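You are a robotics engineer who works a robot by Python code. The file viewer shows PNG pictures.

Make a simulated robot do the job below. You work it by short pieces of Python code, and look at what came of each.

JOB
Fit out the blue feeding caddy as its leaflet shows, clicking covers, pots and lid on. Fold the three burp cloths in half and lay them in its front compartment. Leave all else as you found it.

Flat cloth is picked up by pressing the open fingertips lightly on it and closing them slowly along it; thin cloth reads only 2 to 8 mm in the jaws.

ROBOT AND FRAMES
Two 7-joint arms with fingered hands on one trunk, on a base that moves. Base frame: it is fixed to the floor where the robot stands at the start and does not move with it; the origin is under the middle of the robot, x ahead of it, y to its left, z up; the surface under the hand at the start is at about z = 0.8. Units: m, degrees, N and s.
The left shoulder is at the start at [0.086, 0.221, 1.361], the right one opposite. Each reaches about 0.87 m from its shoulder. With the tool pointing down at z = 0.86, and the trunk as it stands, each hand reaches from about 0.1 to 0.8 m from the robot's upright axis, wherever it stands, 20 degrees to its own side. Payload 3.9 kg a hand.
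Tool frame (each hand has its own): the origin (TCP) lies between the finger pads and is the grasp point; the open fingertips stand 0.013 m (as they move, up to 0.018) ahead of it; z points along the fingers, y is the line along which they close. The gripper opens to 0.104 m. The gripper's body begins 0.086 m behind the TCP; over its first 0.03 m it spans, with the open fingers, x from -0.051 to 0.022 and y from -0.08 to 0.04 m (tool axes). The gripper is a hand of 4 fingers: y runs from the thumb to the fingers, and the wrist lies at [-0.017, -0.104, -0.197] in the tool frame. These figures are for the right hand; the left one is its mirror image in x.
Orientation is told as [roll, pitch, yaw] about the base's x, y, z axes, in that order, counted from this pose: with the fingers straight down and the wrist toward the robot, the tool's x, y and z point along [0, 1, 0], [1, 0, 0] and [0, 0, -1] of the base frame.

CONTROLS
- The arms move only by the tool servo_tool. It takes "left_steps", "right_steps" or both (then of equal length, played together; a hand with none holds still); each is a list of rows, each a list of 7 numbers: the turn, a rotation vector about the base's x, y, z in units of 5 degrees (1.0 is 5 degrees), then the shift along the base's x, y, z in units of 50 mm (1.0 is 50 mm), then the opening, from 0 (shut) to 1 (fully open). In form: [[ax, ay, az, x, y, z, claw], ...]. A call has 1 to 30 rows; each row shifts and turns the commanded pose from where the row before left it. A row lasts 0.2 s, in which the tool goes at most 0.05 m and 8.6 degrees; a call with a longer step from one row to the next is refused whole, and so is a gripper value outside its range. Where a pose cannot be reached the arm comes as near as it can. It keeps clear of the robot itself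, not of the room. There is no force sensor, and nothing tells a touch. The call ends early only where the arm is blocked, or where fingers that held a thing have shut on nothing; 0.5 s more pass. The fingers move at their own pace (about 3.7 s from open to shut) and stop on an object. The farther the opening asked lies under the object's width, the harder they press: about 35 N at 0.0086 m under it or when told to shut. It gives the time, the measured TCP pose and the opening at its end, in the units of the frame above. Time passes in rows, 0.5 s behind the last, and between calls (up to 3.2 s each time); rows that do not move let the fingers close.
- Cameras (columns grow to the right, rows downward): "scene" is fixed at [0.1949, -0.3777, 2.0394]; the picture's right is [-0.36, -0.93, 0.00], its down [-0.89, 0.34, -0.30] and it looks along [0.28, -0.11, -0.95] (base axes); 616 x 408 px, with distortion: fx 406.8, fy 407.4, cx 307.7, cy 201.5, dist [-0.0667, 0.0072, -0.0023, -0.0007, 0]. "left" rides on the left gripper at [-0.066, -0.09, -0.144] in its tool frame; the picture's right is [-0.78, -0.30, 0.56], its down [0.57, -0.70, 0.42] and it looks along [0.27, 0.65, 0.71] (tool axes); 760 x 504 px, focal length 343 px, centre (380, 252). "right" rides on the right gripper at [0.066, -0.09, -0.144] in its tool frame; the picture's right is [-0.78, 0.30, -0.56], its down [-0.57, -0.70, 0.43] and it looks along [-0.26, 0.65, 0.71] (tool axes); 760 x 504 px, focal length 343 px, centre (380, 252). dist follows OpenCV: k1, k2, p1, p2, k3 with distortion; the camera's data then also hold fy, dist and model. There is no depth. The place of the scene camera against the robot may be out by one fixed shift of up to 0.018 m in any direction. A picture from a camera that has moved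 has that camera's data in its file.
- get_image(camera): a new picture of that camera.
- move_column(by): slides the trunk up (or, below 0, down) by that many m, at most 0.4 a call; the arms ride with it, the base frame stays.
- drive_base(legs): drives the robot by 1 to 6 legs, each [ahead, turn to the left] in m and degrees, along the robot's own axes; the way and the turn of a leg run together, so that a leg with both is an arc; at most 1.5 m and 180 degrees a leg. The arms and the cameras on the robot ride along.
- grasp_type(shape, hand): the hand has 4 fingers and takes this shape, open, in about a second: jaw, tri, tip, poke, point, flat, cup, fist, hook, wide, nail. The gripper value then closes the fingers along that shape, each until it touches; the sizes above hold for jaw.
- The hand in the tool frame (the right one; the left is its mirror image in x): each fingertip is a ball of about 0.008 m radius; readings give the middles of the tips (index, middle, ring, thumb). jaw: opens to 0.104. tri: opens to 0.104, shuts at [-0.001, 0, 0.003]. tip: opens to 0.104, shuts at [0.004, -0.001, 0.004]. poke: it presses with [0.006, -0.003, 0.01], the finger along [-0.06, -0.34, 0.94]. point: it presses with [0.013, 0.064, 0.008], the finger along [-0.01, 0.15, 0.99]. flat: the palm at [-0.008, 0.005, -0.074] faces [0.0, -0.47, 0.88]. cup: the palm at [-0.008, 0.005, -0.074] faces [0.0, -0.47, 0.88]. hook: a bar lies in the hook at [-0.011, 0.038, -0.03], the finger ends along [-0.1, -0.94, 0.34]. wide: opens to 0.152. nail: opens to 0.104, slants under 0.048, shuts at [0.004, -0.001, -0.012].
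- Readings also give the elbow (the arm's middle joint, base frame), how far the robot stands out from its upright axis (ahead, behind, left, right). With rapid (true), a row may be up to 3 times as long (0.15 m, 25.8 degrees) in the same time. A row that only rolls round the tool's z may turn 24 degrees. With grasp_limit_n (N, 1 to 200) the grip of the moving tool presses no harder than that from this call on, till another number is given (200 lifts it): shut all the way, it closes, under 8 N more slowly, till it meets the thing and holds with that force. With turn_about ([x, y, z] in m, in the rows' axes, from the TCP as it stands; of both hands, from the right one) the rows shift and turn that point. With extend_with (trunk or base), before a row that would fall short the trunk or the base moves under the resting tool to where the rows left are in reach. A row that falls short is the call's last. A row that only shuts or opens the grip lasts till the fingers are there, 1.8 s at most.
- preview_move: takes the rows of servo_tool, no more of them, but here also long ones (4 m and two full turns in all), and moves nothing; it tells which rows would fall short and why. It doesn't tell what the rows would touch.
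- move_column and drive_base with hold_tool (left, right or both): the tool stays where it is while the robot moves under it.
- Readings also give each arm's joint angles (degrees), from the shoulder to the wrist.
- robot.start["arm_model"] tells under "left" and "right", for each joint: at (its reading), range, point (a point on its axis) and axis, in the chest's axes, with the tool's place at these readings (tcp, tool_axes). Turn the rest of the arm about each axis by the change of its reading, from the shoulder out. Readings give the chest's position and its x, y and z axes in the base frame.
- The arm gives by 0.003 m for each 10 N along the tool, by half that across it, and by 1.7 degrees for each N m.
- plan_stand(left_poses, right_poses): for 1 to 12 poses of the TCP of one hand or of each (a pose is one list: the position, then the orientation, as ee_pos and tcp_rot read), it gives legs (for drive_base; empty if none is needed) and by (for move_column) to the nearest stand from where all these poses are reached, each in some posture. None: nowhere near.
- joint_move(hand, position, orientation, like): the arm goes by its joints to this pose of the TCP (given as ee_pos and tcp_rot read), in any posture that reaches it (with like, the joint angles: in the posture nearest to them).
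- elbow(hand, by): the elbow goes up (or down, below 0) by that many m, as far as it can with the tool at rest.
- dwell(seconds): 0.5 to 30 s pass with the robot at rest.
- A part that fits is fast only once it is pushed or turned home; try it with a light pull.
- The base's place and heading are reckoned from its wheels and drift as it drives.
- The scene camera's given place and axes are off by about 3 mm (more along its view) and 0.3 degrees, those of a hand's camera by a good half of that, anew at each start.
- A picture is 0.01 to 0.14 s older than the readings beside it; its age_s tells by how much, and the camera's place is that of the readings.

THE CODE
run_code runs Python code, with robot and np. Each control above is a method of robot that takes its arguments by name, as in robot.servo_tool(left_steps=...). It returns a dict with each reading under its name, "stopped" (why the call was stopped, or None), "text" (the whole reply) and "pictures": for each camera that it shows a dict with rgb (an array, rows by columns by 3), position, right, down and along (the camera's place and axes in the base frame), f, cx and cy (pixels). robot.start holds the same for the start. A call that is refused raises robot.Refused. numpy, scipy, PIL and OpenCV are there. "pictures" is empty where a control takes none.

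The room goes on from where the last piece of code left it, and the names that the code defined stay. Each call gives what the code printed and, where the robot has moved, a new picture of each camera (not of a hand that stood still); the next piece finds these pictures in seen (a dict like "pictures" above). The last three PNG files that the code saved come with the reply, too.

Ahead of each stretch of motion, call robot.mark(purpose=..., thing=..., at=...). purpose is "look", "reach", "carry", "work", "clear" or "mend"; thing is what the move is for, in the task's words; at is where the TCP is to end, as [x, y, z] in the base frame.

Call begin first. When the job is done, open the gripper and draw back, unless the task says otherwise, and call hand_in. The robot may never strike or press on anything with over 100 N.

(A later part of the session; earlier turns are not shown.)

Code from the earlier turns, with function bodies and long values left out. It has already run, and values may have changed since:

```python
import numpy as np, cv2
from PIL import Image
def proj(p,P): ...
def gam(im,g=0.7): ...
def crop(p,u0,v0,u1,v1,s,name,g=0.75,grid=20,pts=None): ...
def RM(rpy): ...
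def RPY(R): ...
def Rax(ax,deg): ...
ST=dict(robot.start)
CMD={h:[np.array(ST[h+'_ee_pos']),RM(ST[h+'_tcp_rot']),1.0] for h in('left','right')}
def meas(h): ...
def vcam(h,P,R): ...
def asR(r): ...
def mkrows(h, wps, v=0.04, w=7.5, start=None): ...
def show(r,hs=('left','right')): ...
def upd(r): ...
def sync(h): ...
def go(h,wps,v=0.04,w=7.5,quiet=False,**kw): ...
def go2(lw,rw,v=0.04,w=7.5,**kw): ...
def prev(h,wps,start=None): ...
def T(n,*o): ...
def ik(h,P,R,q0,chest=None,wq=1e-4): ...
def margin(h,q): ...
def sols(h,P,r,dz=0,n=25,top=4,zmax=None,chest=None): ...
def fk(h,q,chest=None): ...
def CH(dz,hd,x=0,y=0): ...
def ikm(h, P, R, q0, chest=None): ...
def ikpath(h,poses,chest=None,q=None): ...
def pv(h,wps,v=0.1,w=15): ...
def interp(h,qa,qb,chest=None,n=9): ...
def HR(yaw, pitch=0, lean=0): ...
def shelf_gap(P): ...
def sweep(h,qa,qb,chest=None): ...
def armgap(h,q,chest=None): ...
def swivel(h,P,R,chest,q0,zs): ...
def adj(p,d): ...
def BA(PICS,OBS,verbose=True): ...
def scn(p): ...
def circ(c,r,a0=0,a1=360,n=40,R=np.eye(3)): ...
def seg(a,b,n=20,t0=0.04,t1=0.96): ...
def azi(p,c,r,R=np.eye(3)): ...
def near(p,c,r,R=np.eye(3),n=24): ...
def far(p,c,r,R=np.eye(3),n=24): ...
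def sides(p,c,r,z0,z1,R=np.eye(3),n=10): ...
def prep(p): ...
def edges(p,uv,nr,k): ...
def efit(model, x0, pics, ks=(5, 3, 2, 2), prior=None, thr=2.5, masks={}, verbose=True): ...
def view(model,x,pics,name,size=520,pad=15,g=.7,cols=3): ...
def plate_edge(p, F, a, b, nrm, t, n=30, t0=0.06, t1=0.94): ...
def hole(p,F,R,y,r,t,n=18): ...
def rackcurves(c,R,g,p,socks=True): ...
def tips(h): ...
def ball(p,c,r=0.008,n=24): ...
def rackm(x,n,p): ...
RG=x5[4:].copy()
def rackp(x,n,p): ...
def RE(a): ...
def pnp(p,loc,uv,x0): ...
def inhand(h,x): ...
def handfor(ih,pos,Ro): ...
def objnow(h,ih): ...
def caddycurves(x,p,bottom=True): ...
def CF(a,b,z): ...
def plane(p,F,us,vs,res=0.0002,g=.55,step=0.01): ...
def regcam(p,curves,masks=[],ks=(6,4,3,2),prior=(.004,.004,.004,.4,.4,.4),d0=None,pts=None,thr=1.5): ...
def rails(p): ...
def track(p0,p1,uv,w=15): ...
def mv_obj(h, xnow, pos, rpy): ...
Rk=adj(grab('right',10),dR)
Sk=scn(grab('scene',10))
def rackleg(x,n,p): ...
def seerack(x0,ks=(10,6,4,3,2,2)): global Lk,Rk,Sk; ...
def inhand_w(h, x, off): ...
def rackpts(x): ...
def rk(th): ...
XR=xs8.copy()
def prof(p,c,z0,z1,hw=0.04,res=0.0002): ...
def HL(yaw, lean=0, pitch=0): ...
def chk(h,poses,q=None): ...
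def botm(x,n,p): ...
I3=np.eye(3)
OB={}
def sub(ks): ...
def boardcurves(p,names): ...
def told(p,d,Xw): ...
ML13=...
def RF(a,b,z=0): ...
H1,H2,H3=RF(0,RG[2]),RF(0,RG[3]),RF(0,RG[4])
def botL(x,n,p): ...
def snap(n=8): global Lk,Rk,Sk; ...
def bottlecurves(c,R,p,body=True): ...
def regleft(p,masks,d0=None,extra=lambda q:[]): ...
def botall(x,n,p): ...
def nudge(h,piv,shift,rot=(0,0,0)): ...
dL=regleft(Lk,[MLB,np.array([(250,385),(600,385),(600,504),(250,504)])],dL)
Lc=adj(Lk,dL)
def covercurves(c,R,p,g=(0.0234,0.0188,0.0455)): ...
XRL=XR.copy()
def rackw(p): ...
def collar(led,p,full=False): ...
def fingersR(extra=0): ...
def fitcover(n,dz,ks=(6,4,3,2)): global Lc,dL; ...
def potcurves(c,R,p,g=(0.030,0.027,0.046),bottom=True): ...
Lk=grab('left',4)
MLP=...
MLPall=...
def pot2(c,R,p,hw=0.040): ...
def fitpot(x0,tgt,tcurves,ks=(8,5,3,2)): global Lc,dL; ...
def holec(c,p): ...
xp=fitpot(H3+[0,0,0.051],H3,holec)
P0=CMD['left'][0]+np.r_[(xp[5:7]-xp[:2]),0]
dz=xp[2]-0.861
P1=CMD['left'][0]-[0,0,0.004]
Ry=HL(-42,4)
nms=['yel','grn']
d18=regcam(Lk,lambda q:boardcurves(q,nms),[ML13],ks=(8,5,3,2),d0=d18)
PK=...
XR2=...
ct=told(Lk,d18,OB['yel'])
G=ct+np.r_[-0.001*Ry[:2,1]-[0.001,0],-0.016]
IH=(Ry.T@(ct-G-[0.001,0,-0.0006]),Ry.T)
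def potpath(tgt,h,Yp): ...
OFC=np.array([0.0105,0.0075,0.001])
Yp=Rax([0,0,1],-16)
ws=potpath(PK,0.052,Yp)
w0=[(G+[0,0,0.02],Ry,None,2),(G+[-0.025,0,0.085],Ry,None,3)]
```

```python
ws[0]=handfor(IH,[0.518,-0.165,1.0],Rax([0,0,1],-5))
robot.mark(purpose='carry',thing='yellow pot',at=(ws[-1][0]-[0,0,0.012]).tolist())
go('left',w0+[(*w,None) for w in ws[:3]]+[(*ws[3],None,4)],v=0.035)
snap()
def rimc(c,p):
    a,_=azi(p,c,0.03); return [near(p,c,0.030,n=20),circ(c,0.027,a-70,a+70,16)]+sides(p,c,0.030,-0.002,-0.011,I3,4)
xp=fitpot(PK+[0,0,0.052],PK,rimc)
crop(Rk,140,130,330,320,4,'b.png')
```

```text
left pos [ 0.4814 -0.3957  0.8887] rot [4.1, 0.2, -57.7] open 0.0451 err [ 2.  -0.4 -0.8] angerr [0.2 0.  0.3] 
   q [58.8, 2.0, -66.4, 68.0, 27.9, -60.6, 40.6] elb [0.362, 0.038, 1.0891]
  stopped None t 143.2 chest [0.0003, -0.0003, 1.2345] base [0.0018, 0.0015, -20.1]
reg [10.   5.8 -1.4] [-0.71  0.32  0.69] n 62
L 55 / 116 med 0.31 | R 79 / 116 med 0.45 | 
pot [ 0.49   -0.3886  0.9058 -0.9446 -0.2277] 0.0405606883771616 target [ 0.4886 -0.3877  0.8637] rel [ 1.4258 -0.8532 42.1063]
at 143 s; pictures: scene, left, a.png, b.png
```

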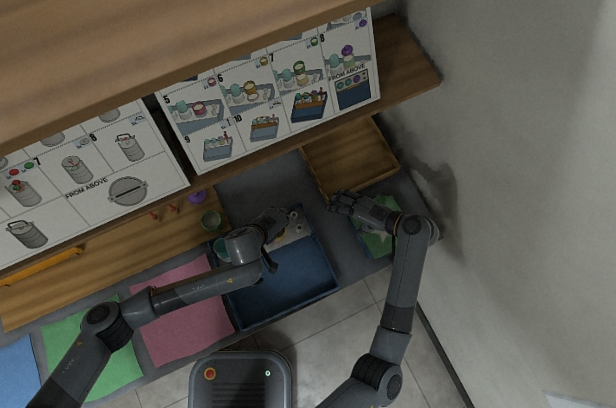

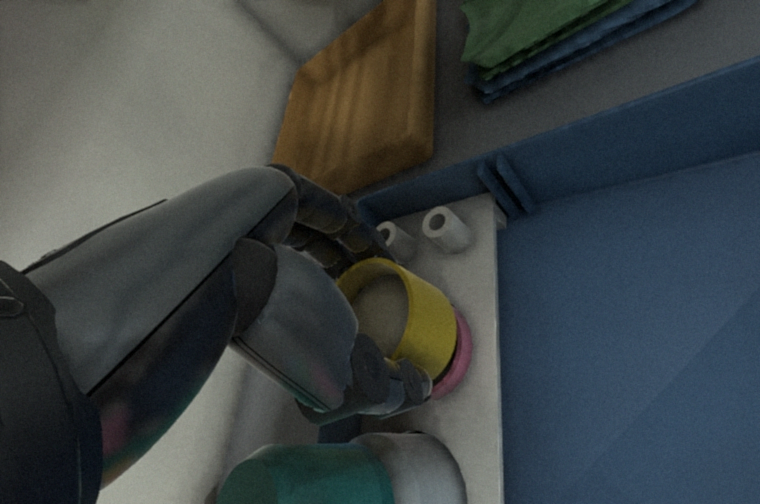

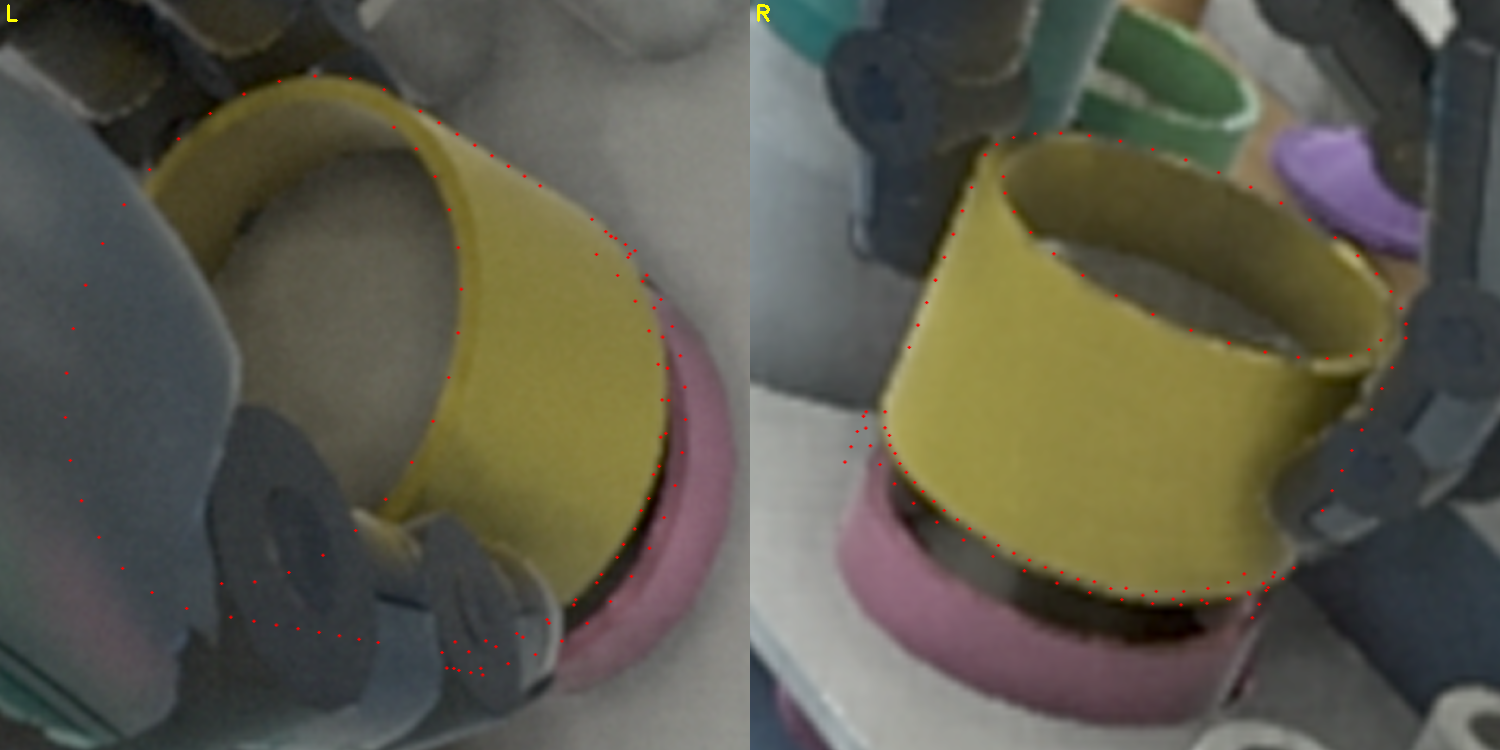

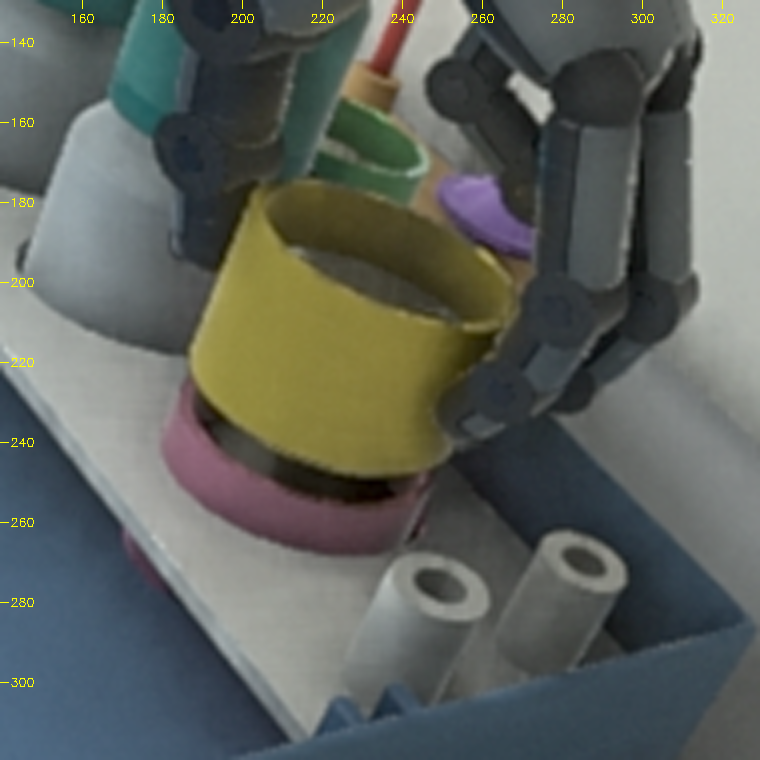

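```python
def rimc(c,p):
    a,_=azi(p,c,0.03); return [circ(np.r_[c[:2],0.8398],0.0302,a-65,a+65,20),circ(c,0.027,a-55,a+55,16)]+sides(p,c,0.030,-0.004,-0.011,I3,4)
def fit2(x0,tgt,tcurves,ks=(3,2,2),pm=None):
    pm=pm or (lambda c,R,p,h:pot2(c,R,p,h))
    def m(x,nm,p): return pm(x[:3],RE([x[3],x[4],0]),p,x[8])+tcurves(x[5:8],p)
    x=efit(m,np.r_[x0,tgt,0.0398],dict(L=Lc,R=Rk),ks=ks,masks=dict(L=[MLP],R=fingersR()),prior=np.array([.005,.005,.005,3,3,.002,.002,.001,.001]))
    print('pot',x[:5],x[8],'target',x[5:8],'rel',(x[:3]-x[5:8])*1000)
    view(m,x,dict(L=Lc,R=Rk),'a.png',size=750,pad=15); return x
xp=fit2(xp[:5],[0.493,-0.3875,0.8535],rimc)
```

```text
L 65 / 116 med 0.28 | R 95 / 116 med 0.31 | 
pot [ 0.49   -0.3886  0.9058 -0.995  -0.2412] 0.04055918866392244 target [ 0.4928 -0.3868  0.8524] rel [-2.8538 -1.8453 53.3995]
at 143 s; pictures: a.png
```

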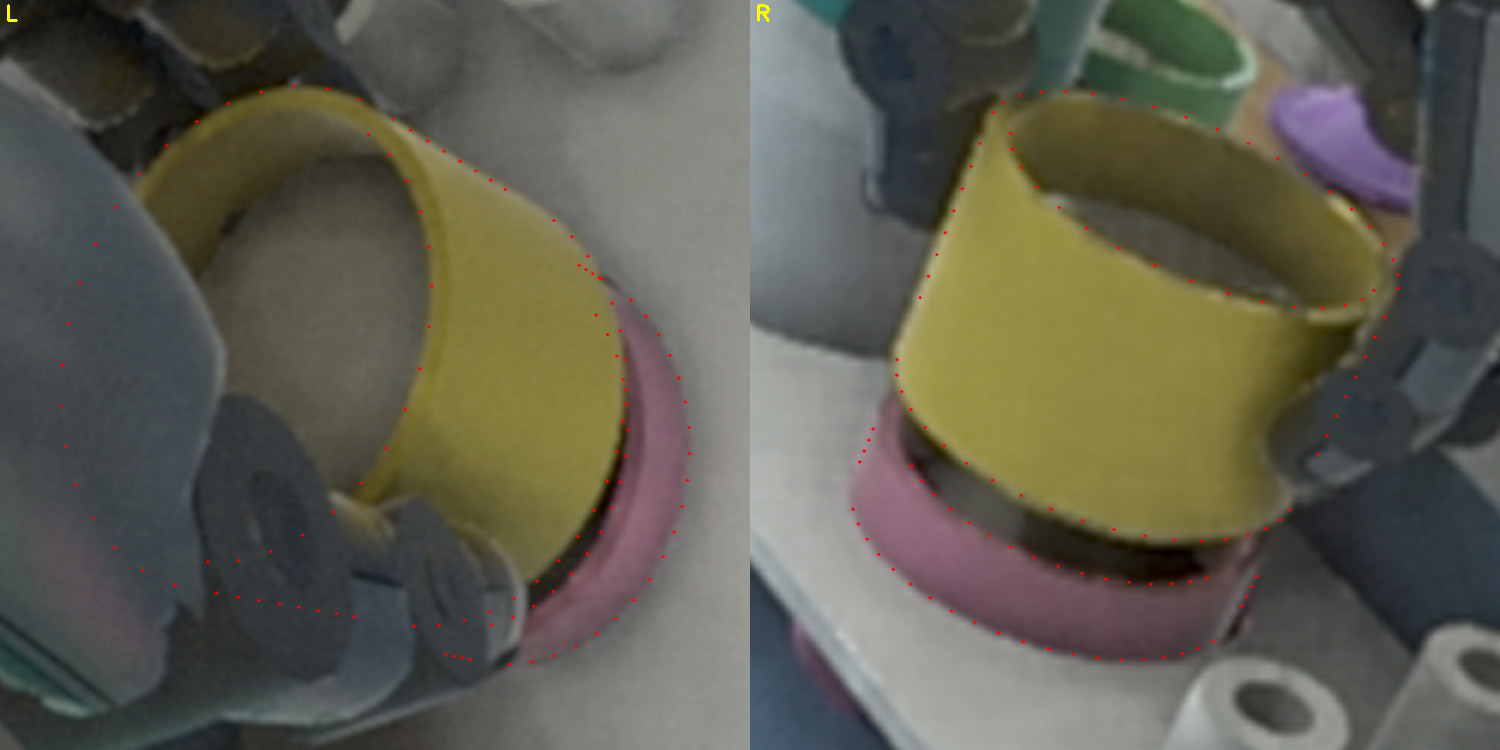

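```python
piv=told(Lk,dL,xp[:3]-[0,0,0.04]); bot=xp[:3]-0.04*RE([xp[3],xp[4],0])[:,2]
w=nudge('left',piv,np.r_[np.array([0.4924,-0.3867])-bot[:2],-0.003],[0.7,0.2,0]); PS1=w[0]-[0,0,bot[2]-0.003-0.8524]
robot.mark(purpose='work',thing='yellow pot',at=PS1.tolist())
go('left',[(w[0],w[1],0.25,2),(PS1-[0,0,0.002],None,None,4)],grasp_limit_n=35)
snap(); crop(Rk,160,160,290,290,6,'b.png'); crop(Lk,330,240,490,410,5,'c.png')
```

```text
left pos [ 0.4838 -0.3935  0.8765] rot [4.2, 0.7, -57.7] open 0.0435 err [ 2.  -0.5  2.5] angerr [-0.   0.   0.3] 
   q [59.3, 2.0, -68.1, 66.3, 29.0, -58.9, 40.9] elb [0.362, 0.037, 1.0902]
  stopped None t 144.6 chest [-0.0002, 0.0001, 1.2341] base [0.0018, 0.0015, -20.1]
at 145 s; pictures: scene, left, b.png, c.png
```

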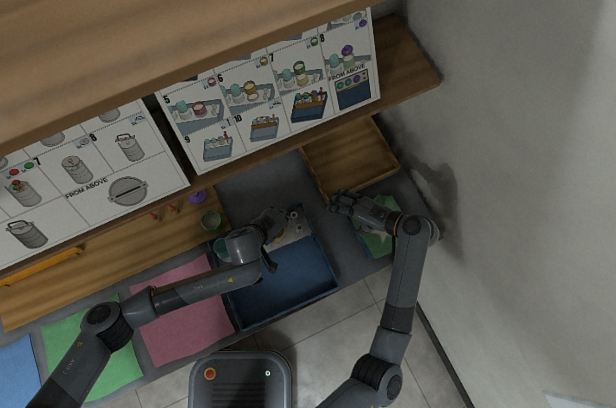

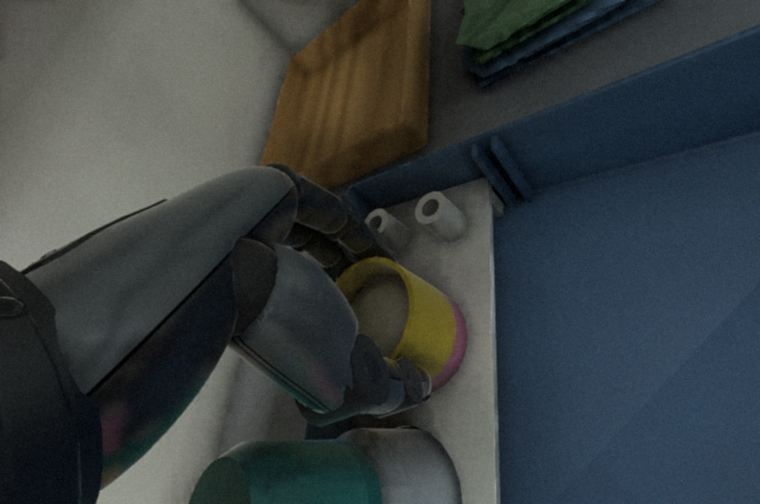

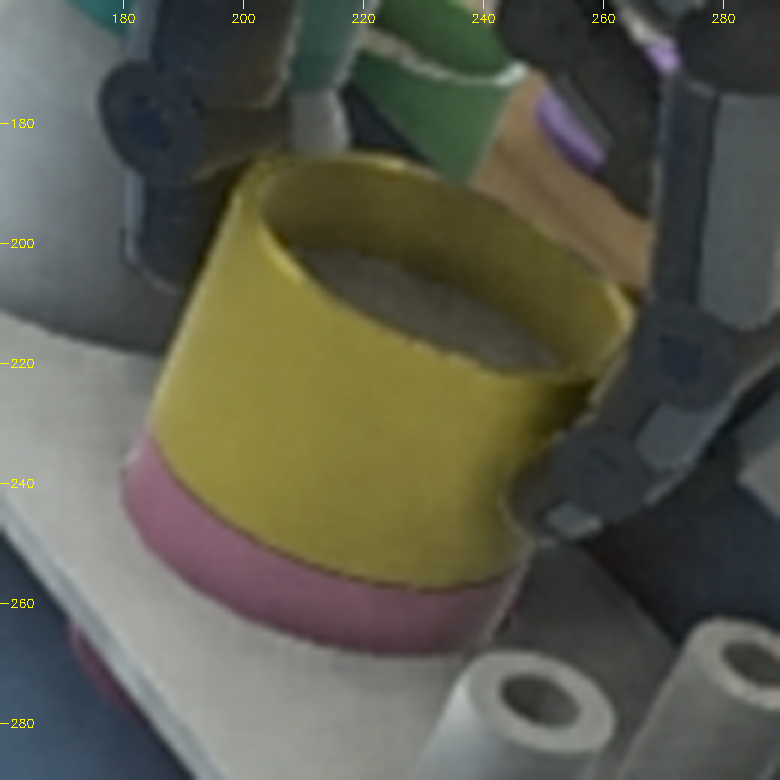

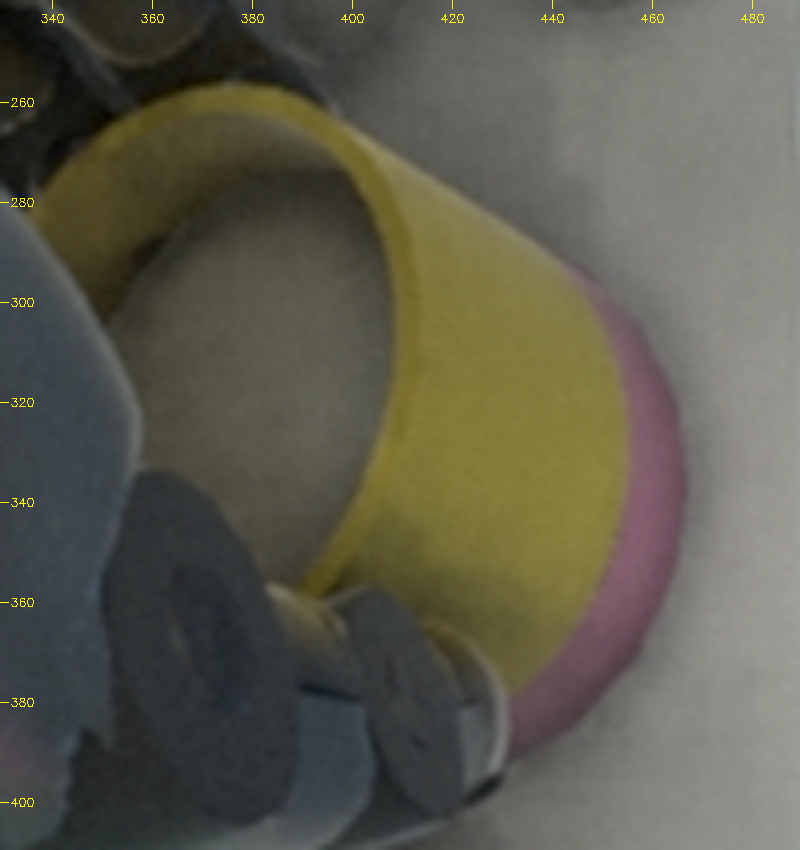

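```python
zc=meas('left')[0][2]; PS1[2]=zc+0.0003
go('left',[(PS1-[0,0,0.018],None,None,5),(None,None,None,1)])
snap(); crop(Rk,160,160,290,290,5,'b.png')
go('left',[(PS1+[0,0,0.005],None,None,4)])
snap(); crop(Rk,160,160,290,290,5,'c.png')
```

```text
left pos [ 0.4836 -0.3946  0.8729] rot [4.3, 0.1, -57.7] open 0.0439 err [ 1.8 -1.6 14.1] angerr [-0.5 -0.4  0.3] 
   q [59.0, 1.2, -68.3, 64.7, 28.4, -57.6, 41.0] elb [0.359, 0.0351, 1.0879]
  stopped None t 145.9 chest [-0.0022, 0.0022, 1.234] base [0.0018, 0.0015, -20.1]
left pos [ 0.4832 -0.3934  0.8819] rot [4.2, 0.8, -57.8] open 0.0435 err [ 1.4 -0.4  0.1] angerr [0.1 0.1 0.2] 
   q [59.3, 2.2, -67.4, 67.3, 29.1, -60.0, 40.6] elb [0.363, 0.0379, 1.09]
  stopped None t 147.2 chest [0.0001, -0.0004, 1.2336] base [0.0017, 0.0015, -20.1]
at 147 s; pictures: scene, left, b.png, c.png
```

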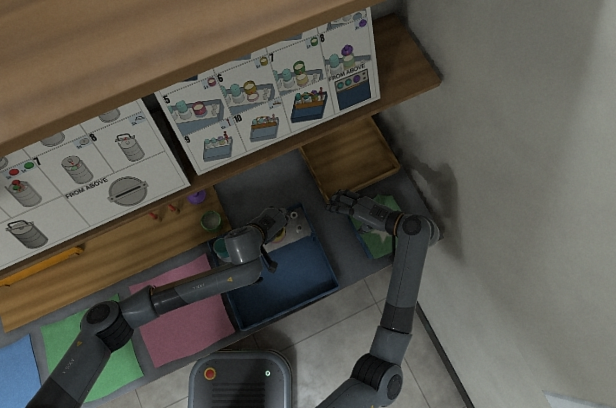

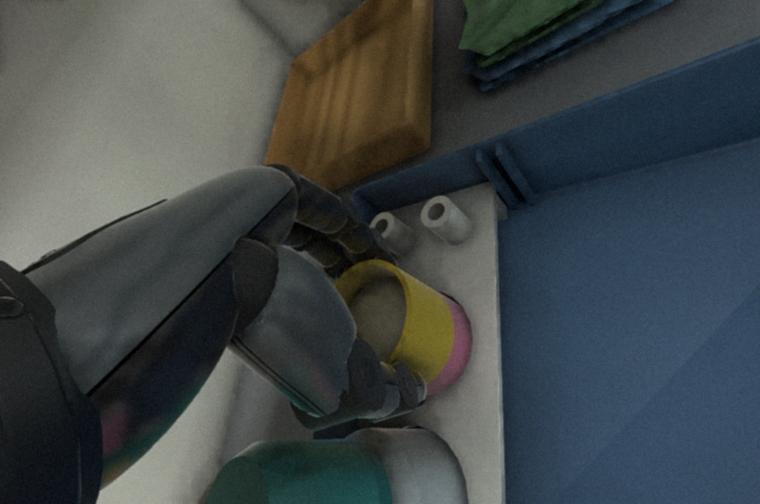

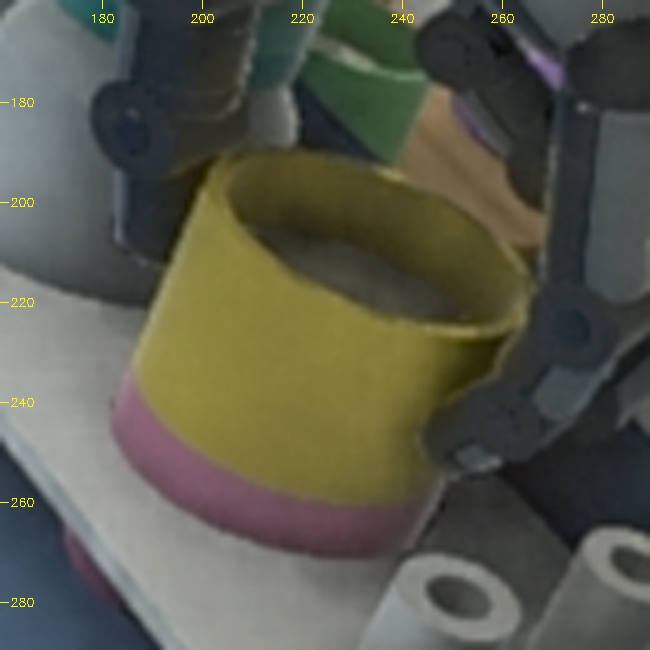

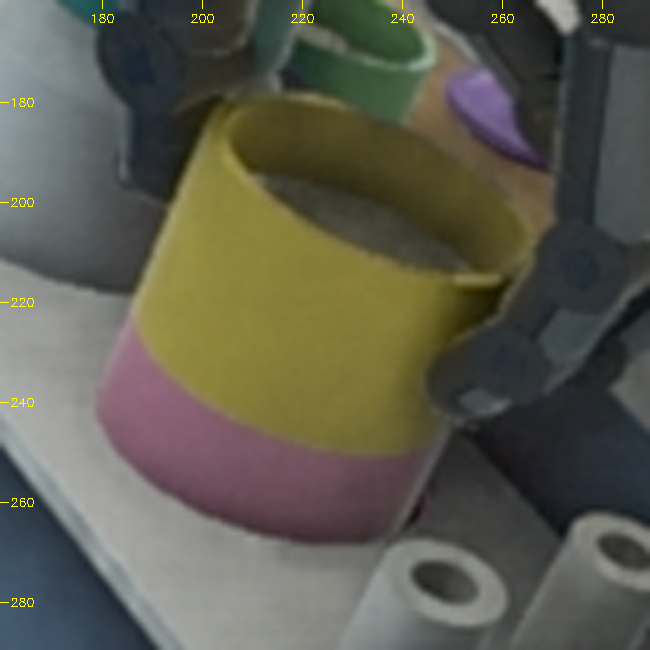

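```python
import inspect
snap()
Image.fromarray(gam(Sk['rgb'],.75)).resize((1232,816),Image.BICUBIC).save('a.png')
Image.fromarray(gam(Rk['rgb'],.75)).save('b.png')
Image.fromarray(gam(Lk['rgb'],.75)).save('c.png')
print(MLP, MLPall)
```

```text
[[  0. 255.]
 [270. 162.]
 [300. 170.]
 [372. 225.]
 [398. 262.]
 [380. 260.]
 [343. 292.]
 [360. 330.]
 [385. 360.]
 [420. 362.]
 [434. 390.]
 [415. 412.]
 [315. 428.]
 [230. 350.]
 [130. 480.]
 [100. 504.]
 [  0. 504.]] [[  0. 255.]
 [270. 162.]
 [300. 170.]
 [372. 225.]
 [398. 262.]
 [450. 283.]
 [468. 330.]
 [455. 375.]
 [434. 395.]
 [415. 412.]
 [470. 420.]
 [495. 470.]
 [495. 504.]
 [  0. 504.]]
at 147 s; pictures: a.png, b.png, c.png
```

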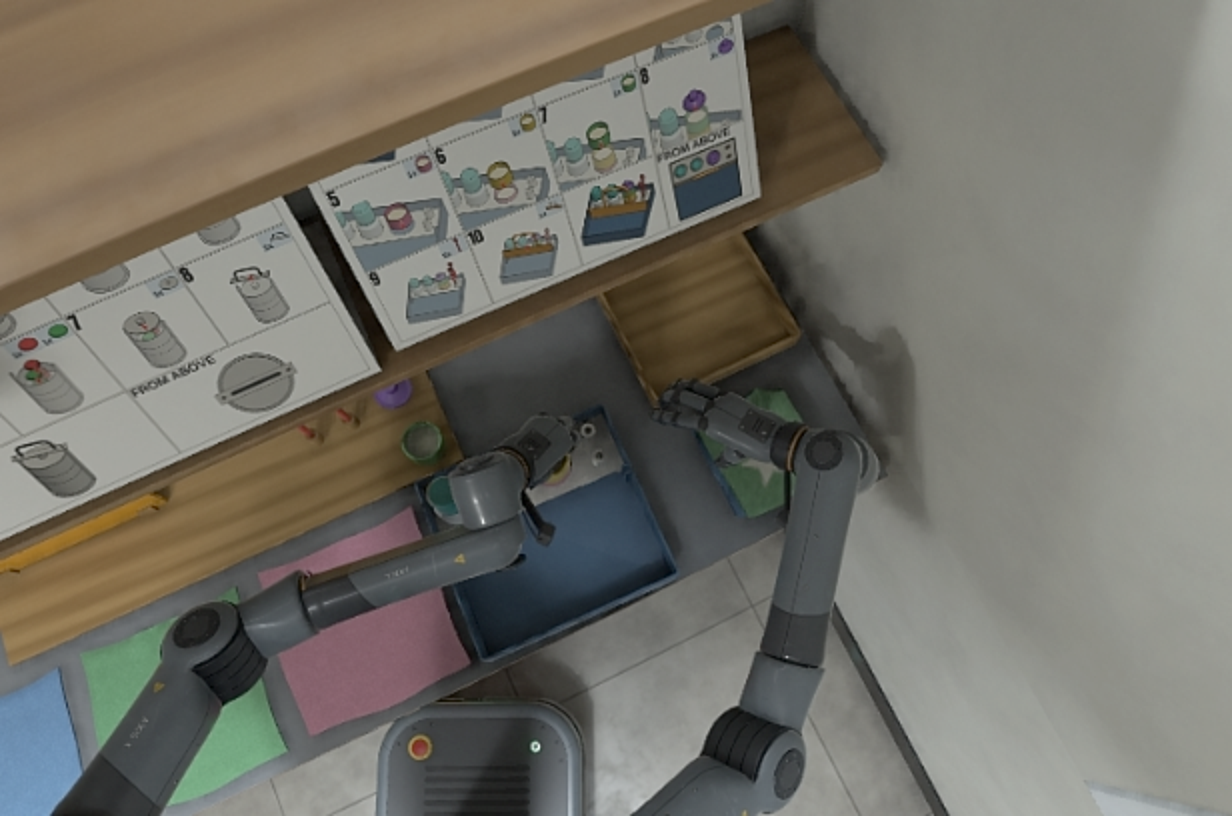

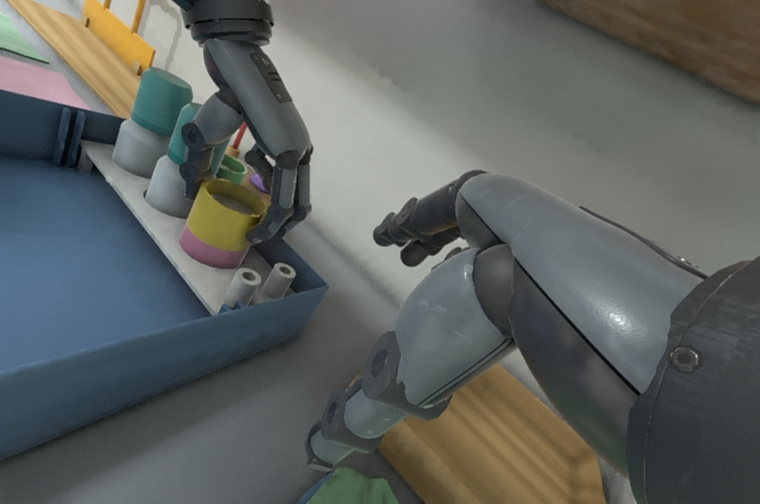

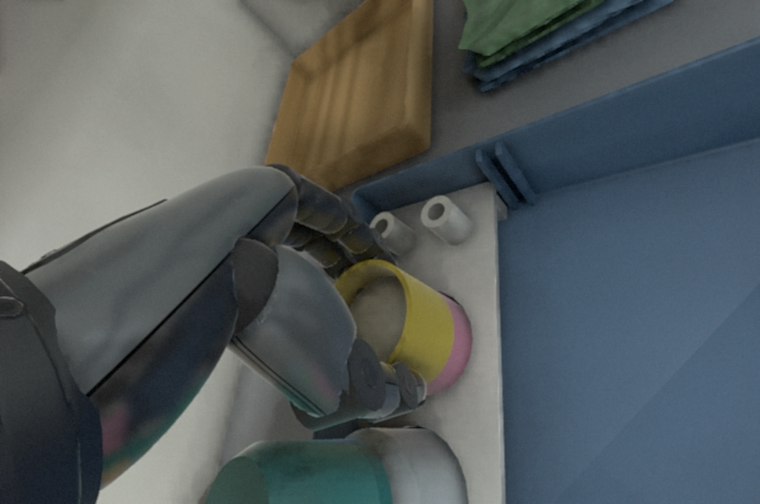

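```python
Rg=HL(-62,4)
OFB=np.array([0.005,0.0055,0.001])
G=OB['grn']-OFB-Rg@IH[0]
print(G)
chk('left',[(PS1+[0,0,0.09],HL(-58,4)),([0.54,-0.30,0.975],HL(-60,4)),(G+[0,0,0.09],Rg),(G+[0,0,0.038],Rg),(G,Rg)])
```

```text
[ 0.5899 -0.2233  0.8361]
   [ 0.482 -0.393  0.967] err 0.000 m28 [ 64.   5. -62.  77.  33. -69.  40.] elb [0.38 0.04 1.11] shelf 0.077 wall 0.213
   [ 0.54  -0.3    0.975] err 0.000 m45 [ 57.  22. -56.  91.  38. -70.  31.] elb [0.41 0.13 1.1 ] shelf 0.019 wall 0.148
   [ 0.59  -0.223  0.926] err 0.000 m51 [ 49.  32. -54.  93.  42. -62.  21.] elb [0.4  0.19 1.09] shelf 0.057 wall 0.092
   [ 0.59  -0.223  0.874] err 0.000 m53 [ 46.  30. -57.  88.  39. -56.  20.] elb [0.39 0.19 1.07] shelf 0.109 wall 0.092
   [ 0.59  -0.223  0.836] err 0.000 m51 [ 45.  28. -59.  84.  37. -51.  19.] elb [0.39 0.18 1.06] shelf 0.147 wall 0.092
at 147 s; pictures: none, as the robot has not moved
```

```python
robot.mark(purpose='clear',thing='yellow pot',at=list(map(float,PS1+[0,0,0.09])))
go('left',[(PS1-[0,0,0.002],None,0.25,1),(None,None,0.25,1),(None,None,0.64,1),(PS1+[0,0,0.03],None,0.64,1),(PS1+[0.003,0,0.088],None,0.68,2)],quiet=True)
robot.mark(purpose='reach',thing='green pot',at=list(map(float,G)))
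r=go('left',[([0.555,-0.31,0.966],HL(-60,4),0.75),(G+[0,-0.01,0.10],Rg,0.75),(G+[0,0,0.038],Rg,0.75)])
snap()
```

```text
left pos [ 0.5919 -0.2227  0.8738] rot [3.8, -0.1, -61.7] open 0.0771 err [ 2.   0.6 -0.3] angerr [-0.2  0.1  0.3] 
   q [46.1, 29.4, -56.7, 88.0, 38.7, -55.7, 19.9] elb [0.393, 0.1869, 1.0721]
  stopped None t 151.9 chest [0.0002, 0.0001, 1.2346] base [0.0018, 0.0015, -20.1]
at 152 s; pictures: scene, left
```

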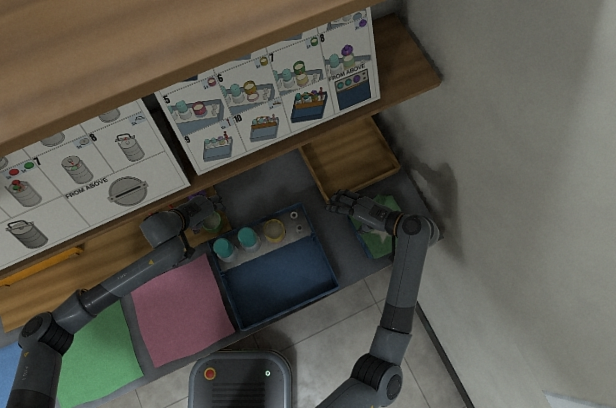

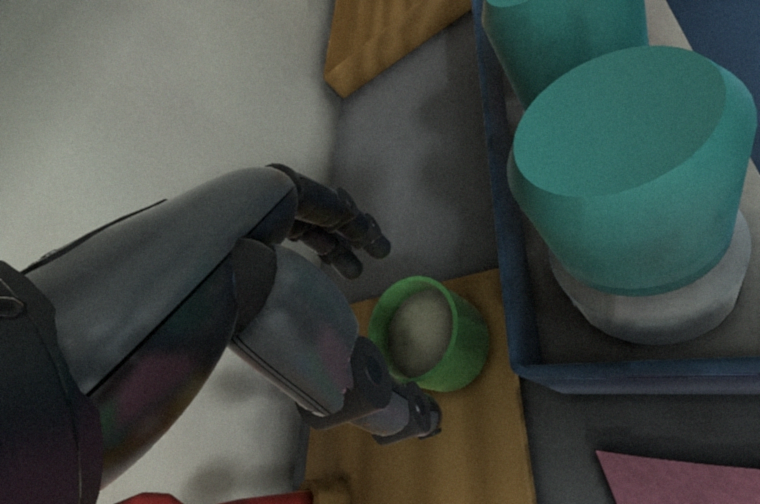

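```python
d19=regcam(Lk,lambda q:boardcurves(q,['grn']),[MLP],ks=(8,5,3,2),prior=(.005,.005,.001,.15,.15,.15),d0=d18)
q=adj(Lk,d19)
view(lambda x,n,p:boardcurves(p,['grn']),0,dict(L=q),'a.png',size=700,pad=40)
gt=told(Lk,d19,OB['grn']); print(gt, OB['grn']-gt, 'cam',Lk['position'])
print('want',gt-Rg@IH[0],'G',G)
```

```text
reg [ 6.3  6.  -1. ] [0.08 0.01 0.01] n 32
[ 0.5891 -0.2249  0.8548] [ 0.0063  0.0062 -0.0011] cam [ 0.482  -0.1797  1.0133]
want [ 0.5886 -0.224   0.8382] G [ 0.5899 -0.2233  0.8361]
at 152 s; pictures: a.png
```

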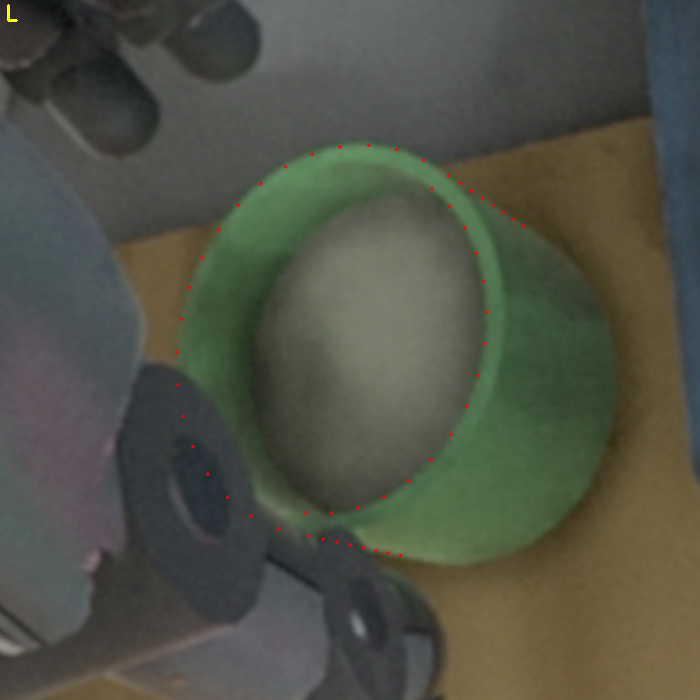

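```python
G=np.array([0.5868,-0.2245,0.8378])
robot.mark(purpose='reach',thing='green pot',at=list(map(float,G)))
r=go('left',[(G+[0,0,0.02],Rg,0.75,1),(G,Rg,0.75,2),(None,None,0.25,1),(None,None,0.25,2)],grasp_limit_n=35)
print(ST['left_fingertips'])
robot.mark(purpose='carry',thing='green pot',at=[0.482,-0.393,0.917])
r=go('left',[(G+[0,0,0.02],None,0.25,1)])
snap()
```

```text
left pos [ 0.5886 -0.2246  0.8381] rot [3.8, -0.1, -61.6] open 0.043 err [ 1.8 -0.1  0.3] angerr [-0.2  0.1  0.4] 
   q [44.2, 27.2, -58.4, 83.9, 36.1, -51.7, 19.8] elb [0.3841, 0.1822, 1.06]
  stopped None t 154.4 chest [0.0002, -0.0002, 1.2346] base [0.0018, 0.0015, -20.1]
[[-0.0097, 0.032, 0.0038], [0.0105, 0.0337, 0.0045], [0.0297, -0.0074, -0.061], [0.0019, -0.0336, 0.0026]]
left pos [ 0.5878 -0.2245  0.8581] rot [3.9, -0.1, -61.6] open 0.043 err [1.  0.  0.3] angerr [-0.1  0.   0.4] 
   q [45.8, 29.1, -58.5, 86.8, 37.6, -53.8, 21.1] elb [0.3911, 0.186, 1.0681]
  stopped None t 155.1 chest [0.0001, -0.0001, 1.2333] base [0.0018, 0.0015, -20.1]
at 155 s; pictures: scene, left
```

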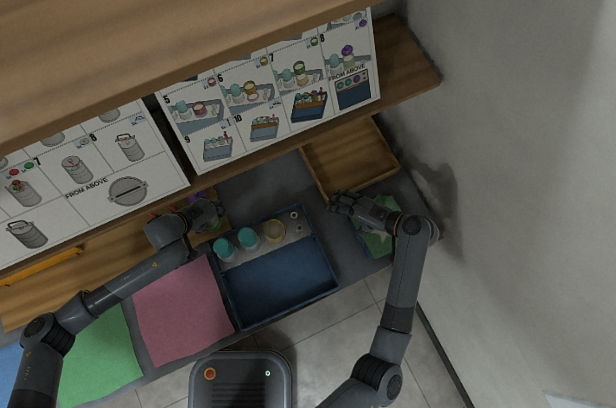

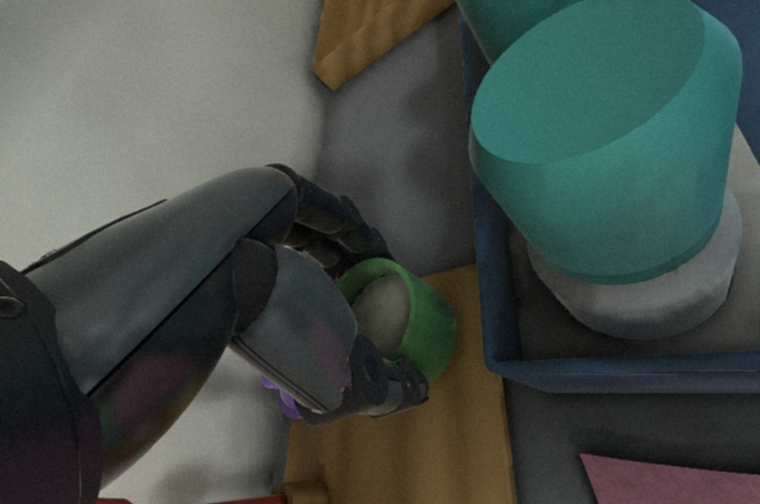

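```python
Rp=HL(-58,4)
wp=[(G+[-0.004,0,0.108],Rg,0.25),([0.565,-0.345,0.946],HL(-60,4),0.25),([0.528,-0.392,0.942],Rp,0.25),(PS1+[0,0,0.057],Rp,0.25),(PS1+[0,0,0.052],Rp,0.25)]
chk('left',wp)
r=go('left',wp,v=0.035)
snap()
Image.fromarray(gam(Rk['rgb'],.75)).save('b.png')
```

```text
[ 0.583 -0.224  0.946] err 0.000 m48 [ 51.  33. -54.  96.  43. -64.  22.] elb [0.41 0.19 1.1 ] shelf 0.037 wall 0.099
   [ 0.565 -0.345  0.946] err 0.000 m36 [ 62.  13. -59.  73.  40. -62.  28.] elb [0.4  0.08 1.12] shelf 0.038 wall 0.126
   [ 0.528 -0.392  0.942] err 0.000 m28 [ 65.   5. -62.  66.  36. -62.  34.] elb [0.38 0.04 1.12] shelf 0.059 wall 0.167
   [ 0.482 -0.393  0.934] err 0.000 m28 [ 62.   5. -64.  74.  31. -66.  40.] elb [0.38 0.04 1.1 ] shelf 0.096 wall 0.213
   [ 0.482 -0.393  0.929] err 0.000 m27 [ 61.   4. -64.  73.  31. -65.  40.] elb [0.37 0.04 1.1 ] shelf 0.1 wall 0.213
left pos [ 0.4833 -0.3925  0.9282] rot [4.2, 0.0, -58.0] open 0.043 err [ 1.5  0.5 -0.6] angerr [ 0.1 -0.2  0. ] 
   q [61.0, 4.2, -64.0, 73.1, 30.1, -65.2, 39.7] elb [0.3729, 0.042, 1.1011]
  stopped None t 158.0 chest [0.0001, -0.0003, 1.2342] base [0.0018, 0.0015, -20.1]
at 158 s; pictures: scene, left, b.png
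```

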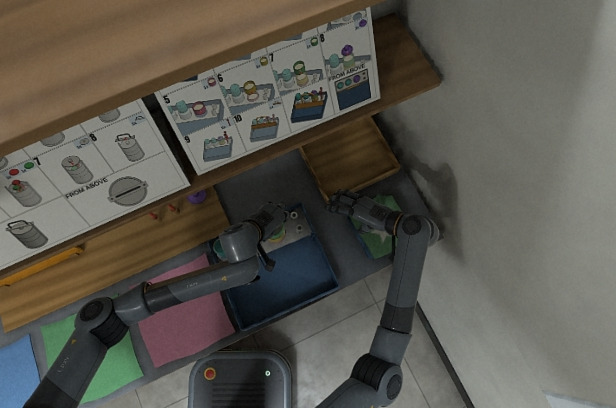

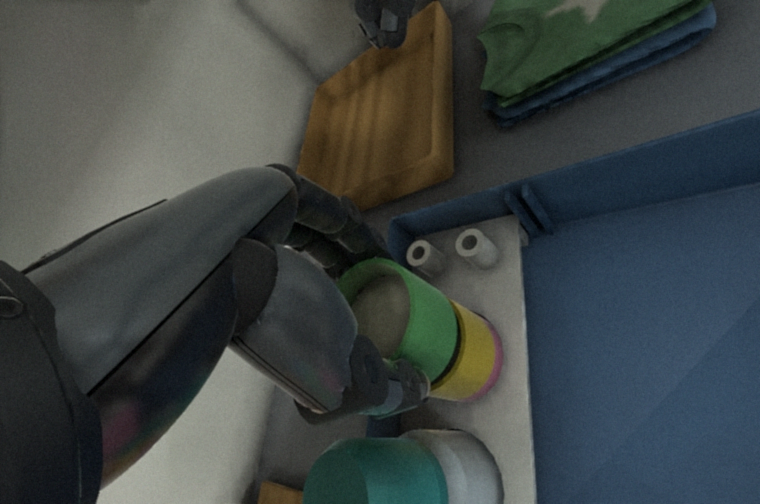

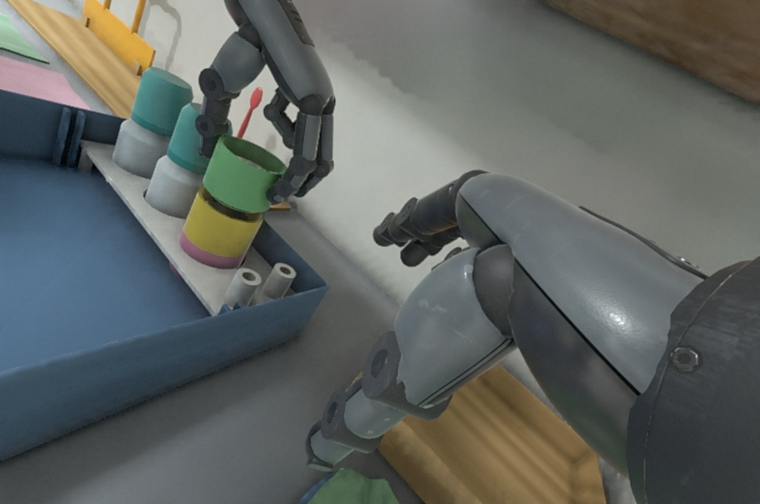

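```python
def rimy(c,p):
    a,_=azi(p,c,0.03); return [circ(c,0.030,a-60,a+60,16),circ(np.array(c)-[0,0,0.0398],0.030,a-60,a+60,16)]+sides(p,c,0.030,-0.005,-0.035,I3,8)
dL=regcam(Lk,lambda q:rackw(q)[6:],[MLPall],ks=(10,6,4,3,2),prior=(.008,.008,.008,.5,.5,.5),d0=[.007,.005,-.001,-.2,-.2,.7]); Lc=adj(Lk,dL)
x=fit2([0.4925,-0.387,0.9445,0,0],[0.4925,-0.387,0.8922],rimy,ks=(4,3,2,2))
```

```text
reg [11.6  5.8 -2.5] [-0.7   0.4   0.91] n 72
L 71 / 120 med 0.23 | R 68 / 120 med 0.57 | 
pot [ 0.493  -0.3855  0.944  -0.4898 -0.5101] 0.039865619288589844 target [ 0.4931 -0.3854  0.8936] rel [-0.1129 -0.1451 50.425 ]
at 158 s; pictures: a.png
```

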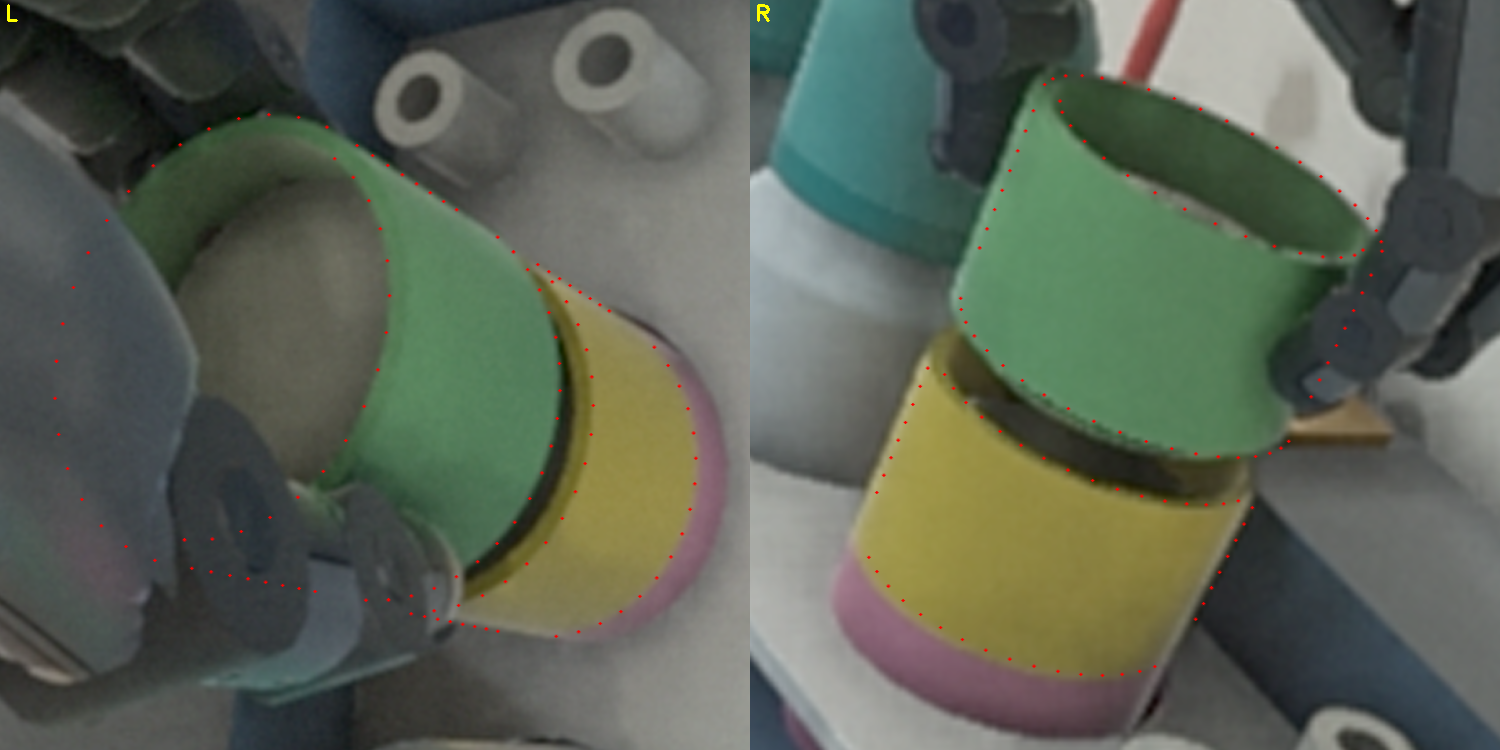

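```python
PS2=CMD['left'][0]+[0,0,-0.0105]
r=go('left',[(PS2+[0,0,0.004],None,0.25,1),(PS2-[0,0,0.002],None,0.25,2)])
snap()
def pc(name,c,R=0.05,size=700):
    ims=[]
    for p in (adj(Lk,dL),Rk):
        uv=proj(p,np.array([c]))[0]; d=np.linalg.norm(np.array(c)-p['position']); h=R*p['f']/d; s=size/2/h
        M=np.array([[s,0,size/2-s*uv[0]],[0,s,size/2-s*uv[1]]]); ims.append(cv2.warpAffine(gam(p['rgb'],.7),M,(size,size),flags=cv2.INTER_CUBIC))
    Image.fromarray(np.hstack(ims)).save(name)
pc('a.png',[0.4925,-0.387,0.895],0.06)
```

```text
left pos [ 0.4836 -0.3934  0.9167] rot [4.3, -0.1, -58.0] open 0.043 err [ 1.8 -0.4  0.4] angerr [ 0.1 -0.3  0. ] 
   q [60.2, 3.7, -64.7, 71.9, 29.4, -63.8, 39.9] elb [0.3701, 0.0419, 1.0969]
  stopped None t 158.9 chest [0.0002, -0.0004, 1.2342] base [0.0018, 0.0015, -20.1]
at 159 s; pictures: scene, left, a.png
```

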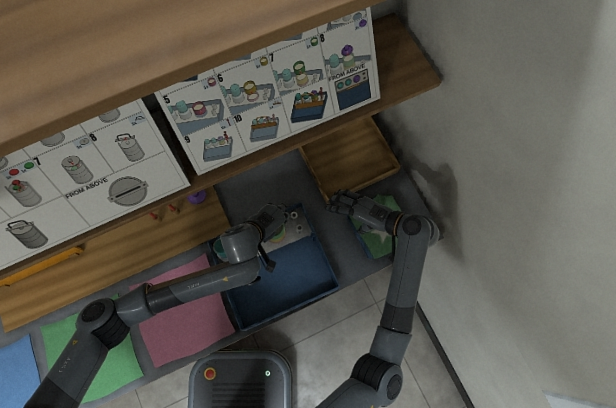

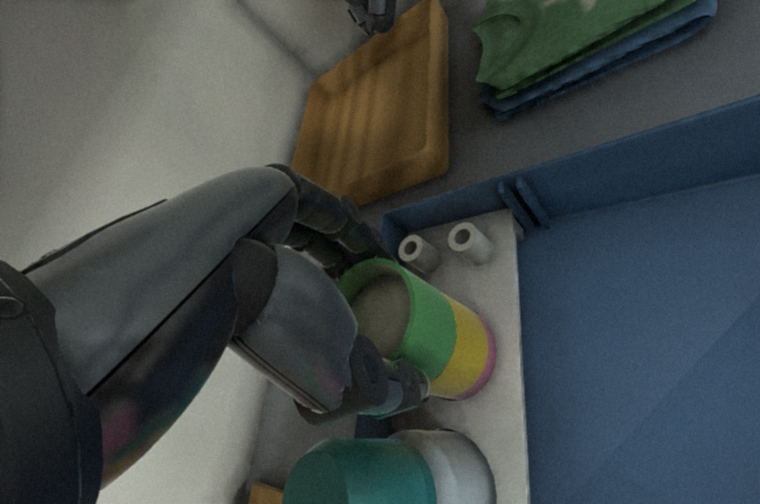

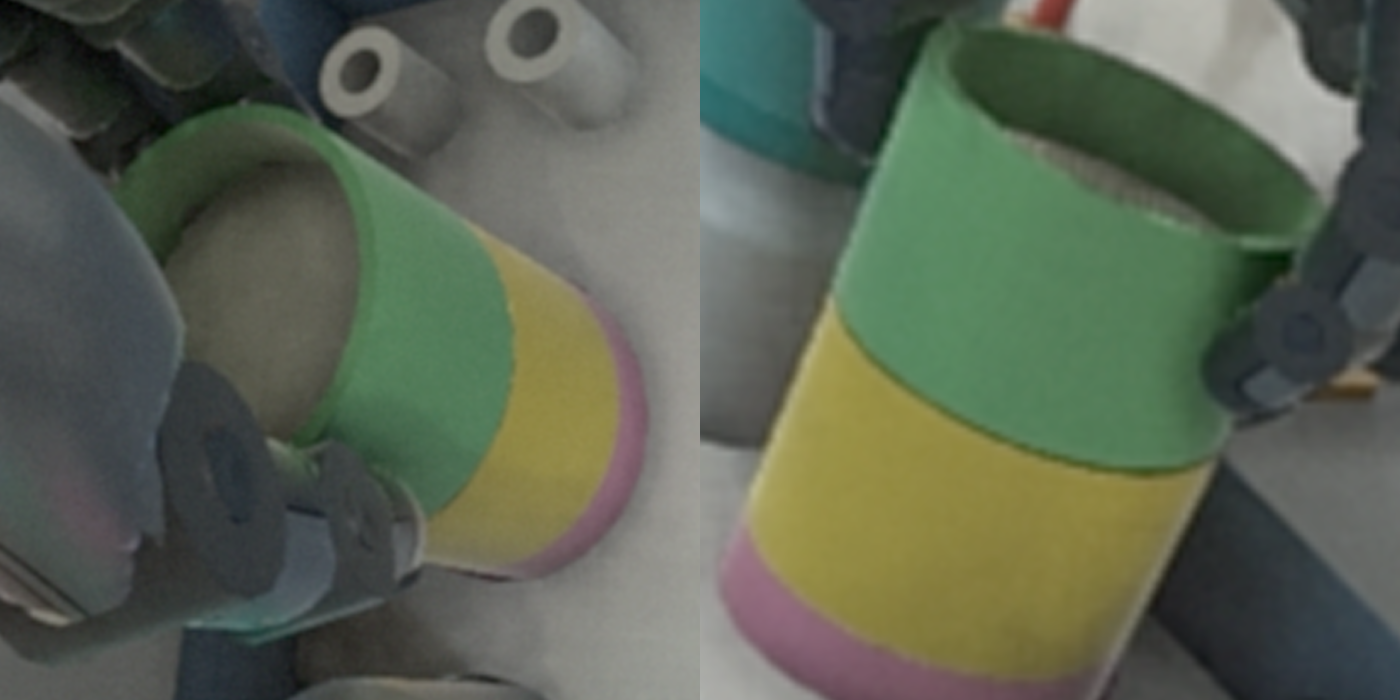

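```python
robot.mark(purpose='work',thing='green pot',at=list(map(float,PS2)))
r=go('left',[(PS2-[0,0,0.018],None,0.25,4)])
snap(); pc('a.png',[0.4925,-0.387,0.895],0.06)
```

```text
left pos [ 0.483  -0.3932  0.9139] rot [4.4, -0.6, -58.1] open 0.043 err [ 1.2 -0.2 13.6] angerr [-0.3 -0.7 -0.1] 
   q [59.9, 3.2, -64.9, 70.8, 28.7, -62.7, 39.8] elb [0.3681, 0.0411, 1.095]
  stopped None t 159.9 chest [-0.0023, 0.0022, 1.2346] base [0.0018, 0.0015, -20.1]
at 160 s; pictures: scene, a.png
```

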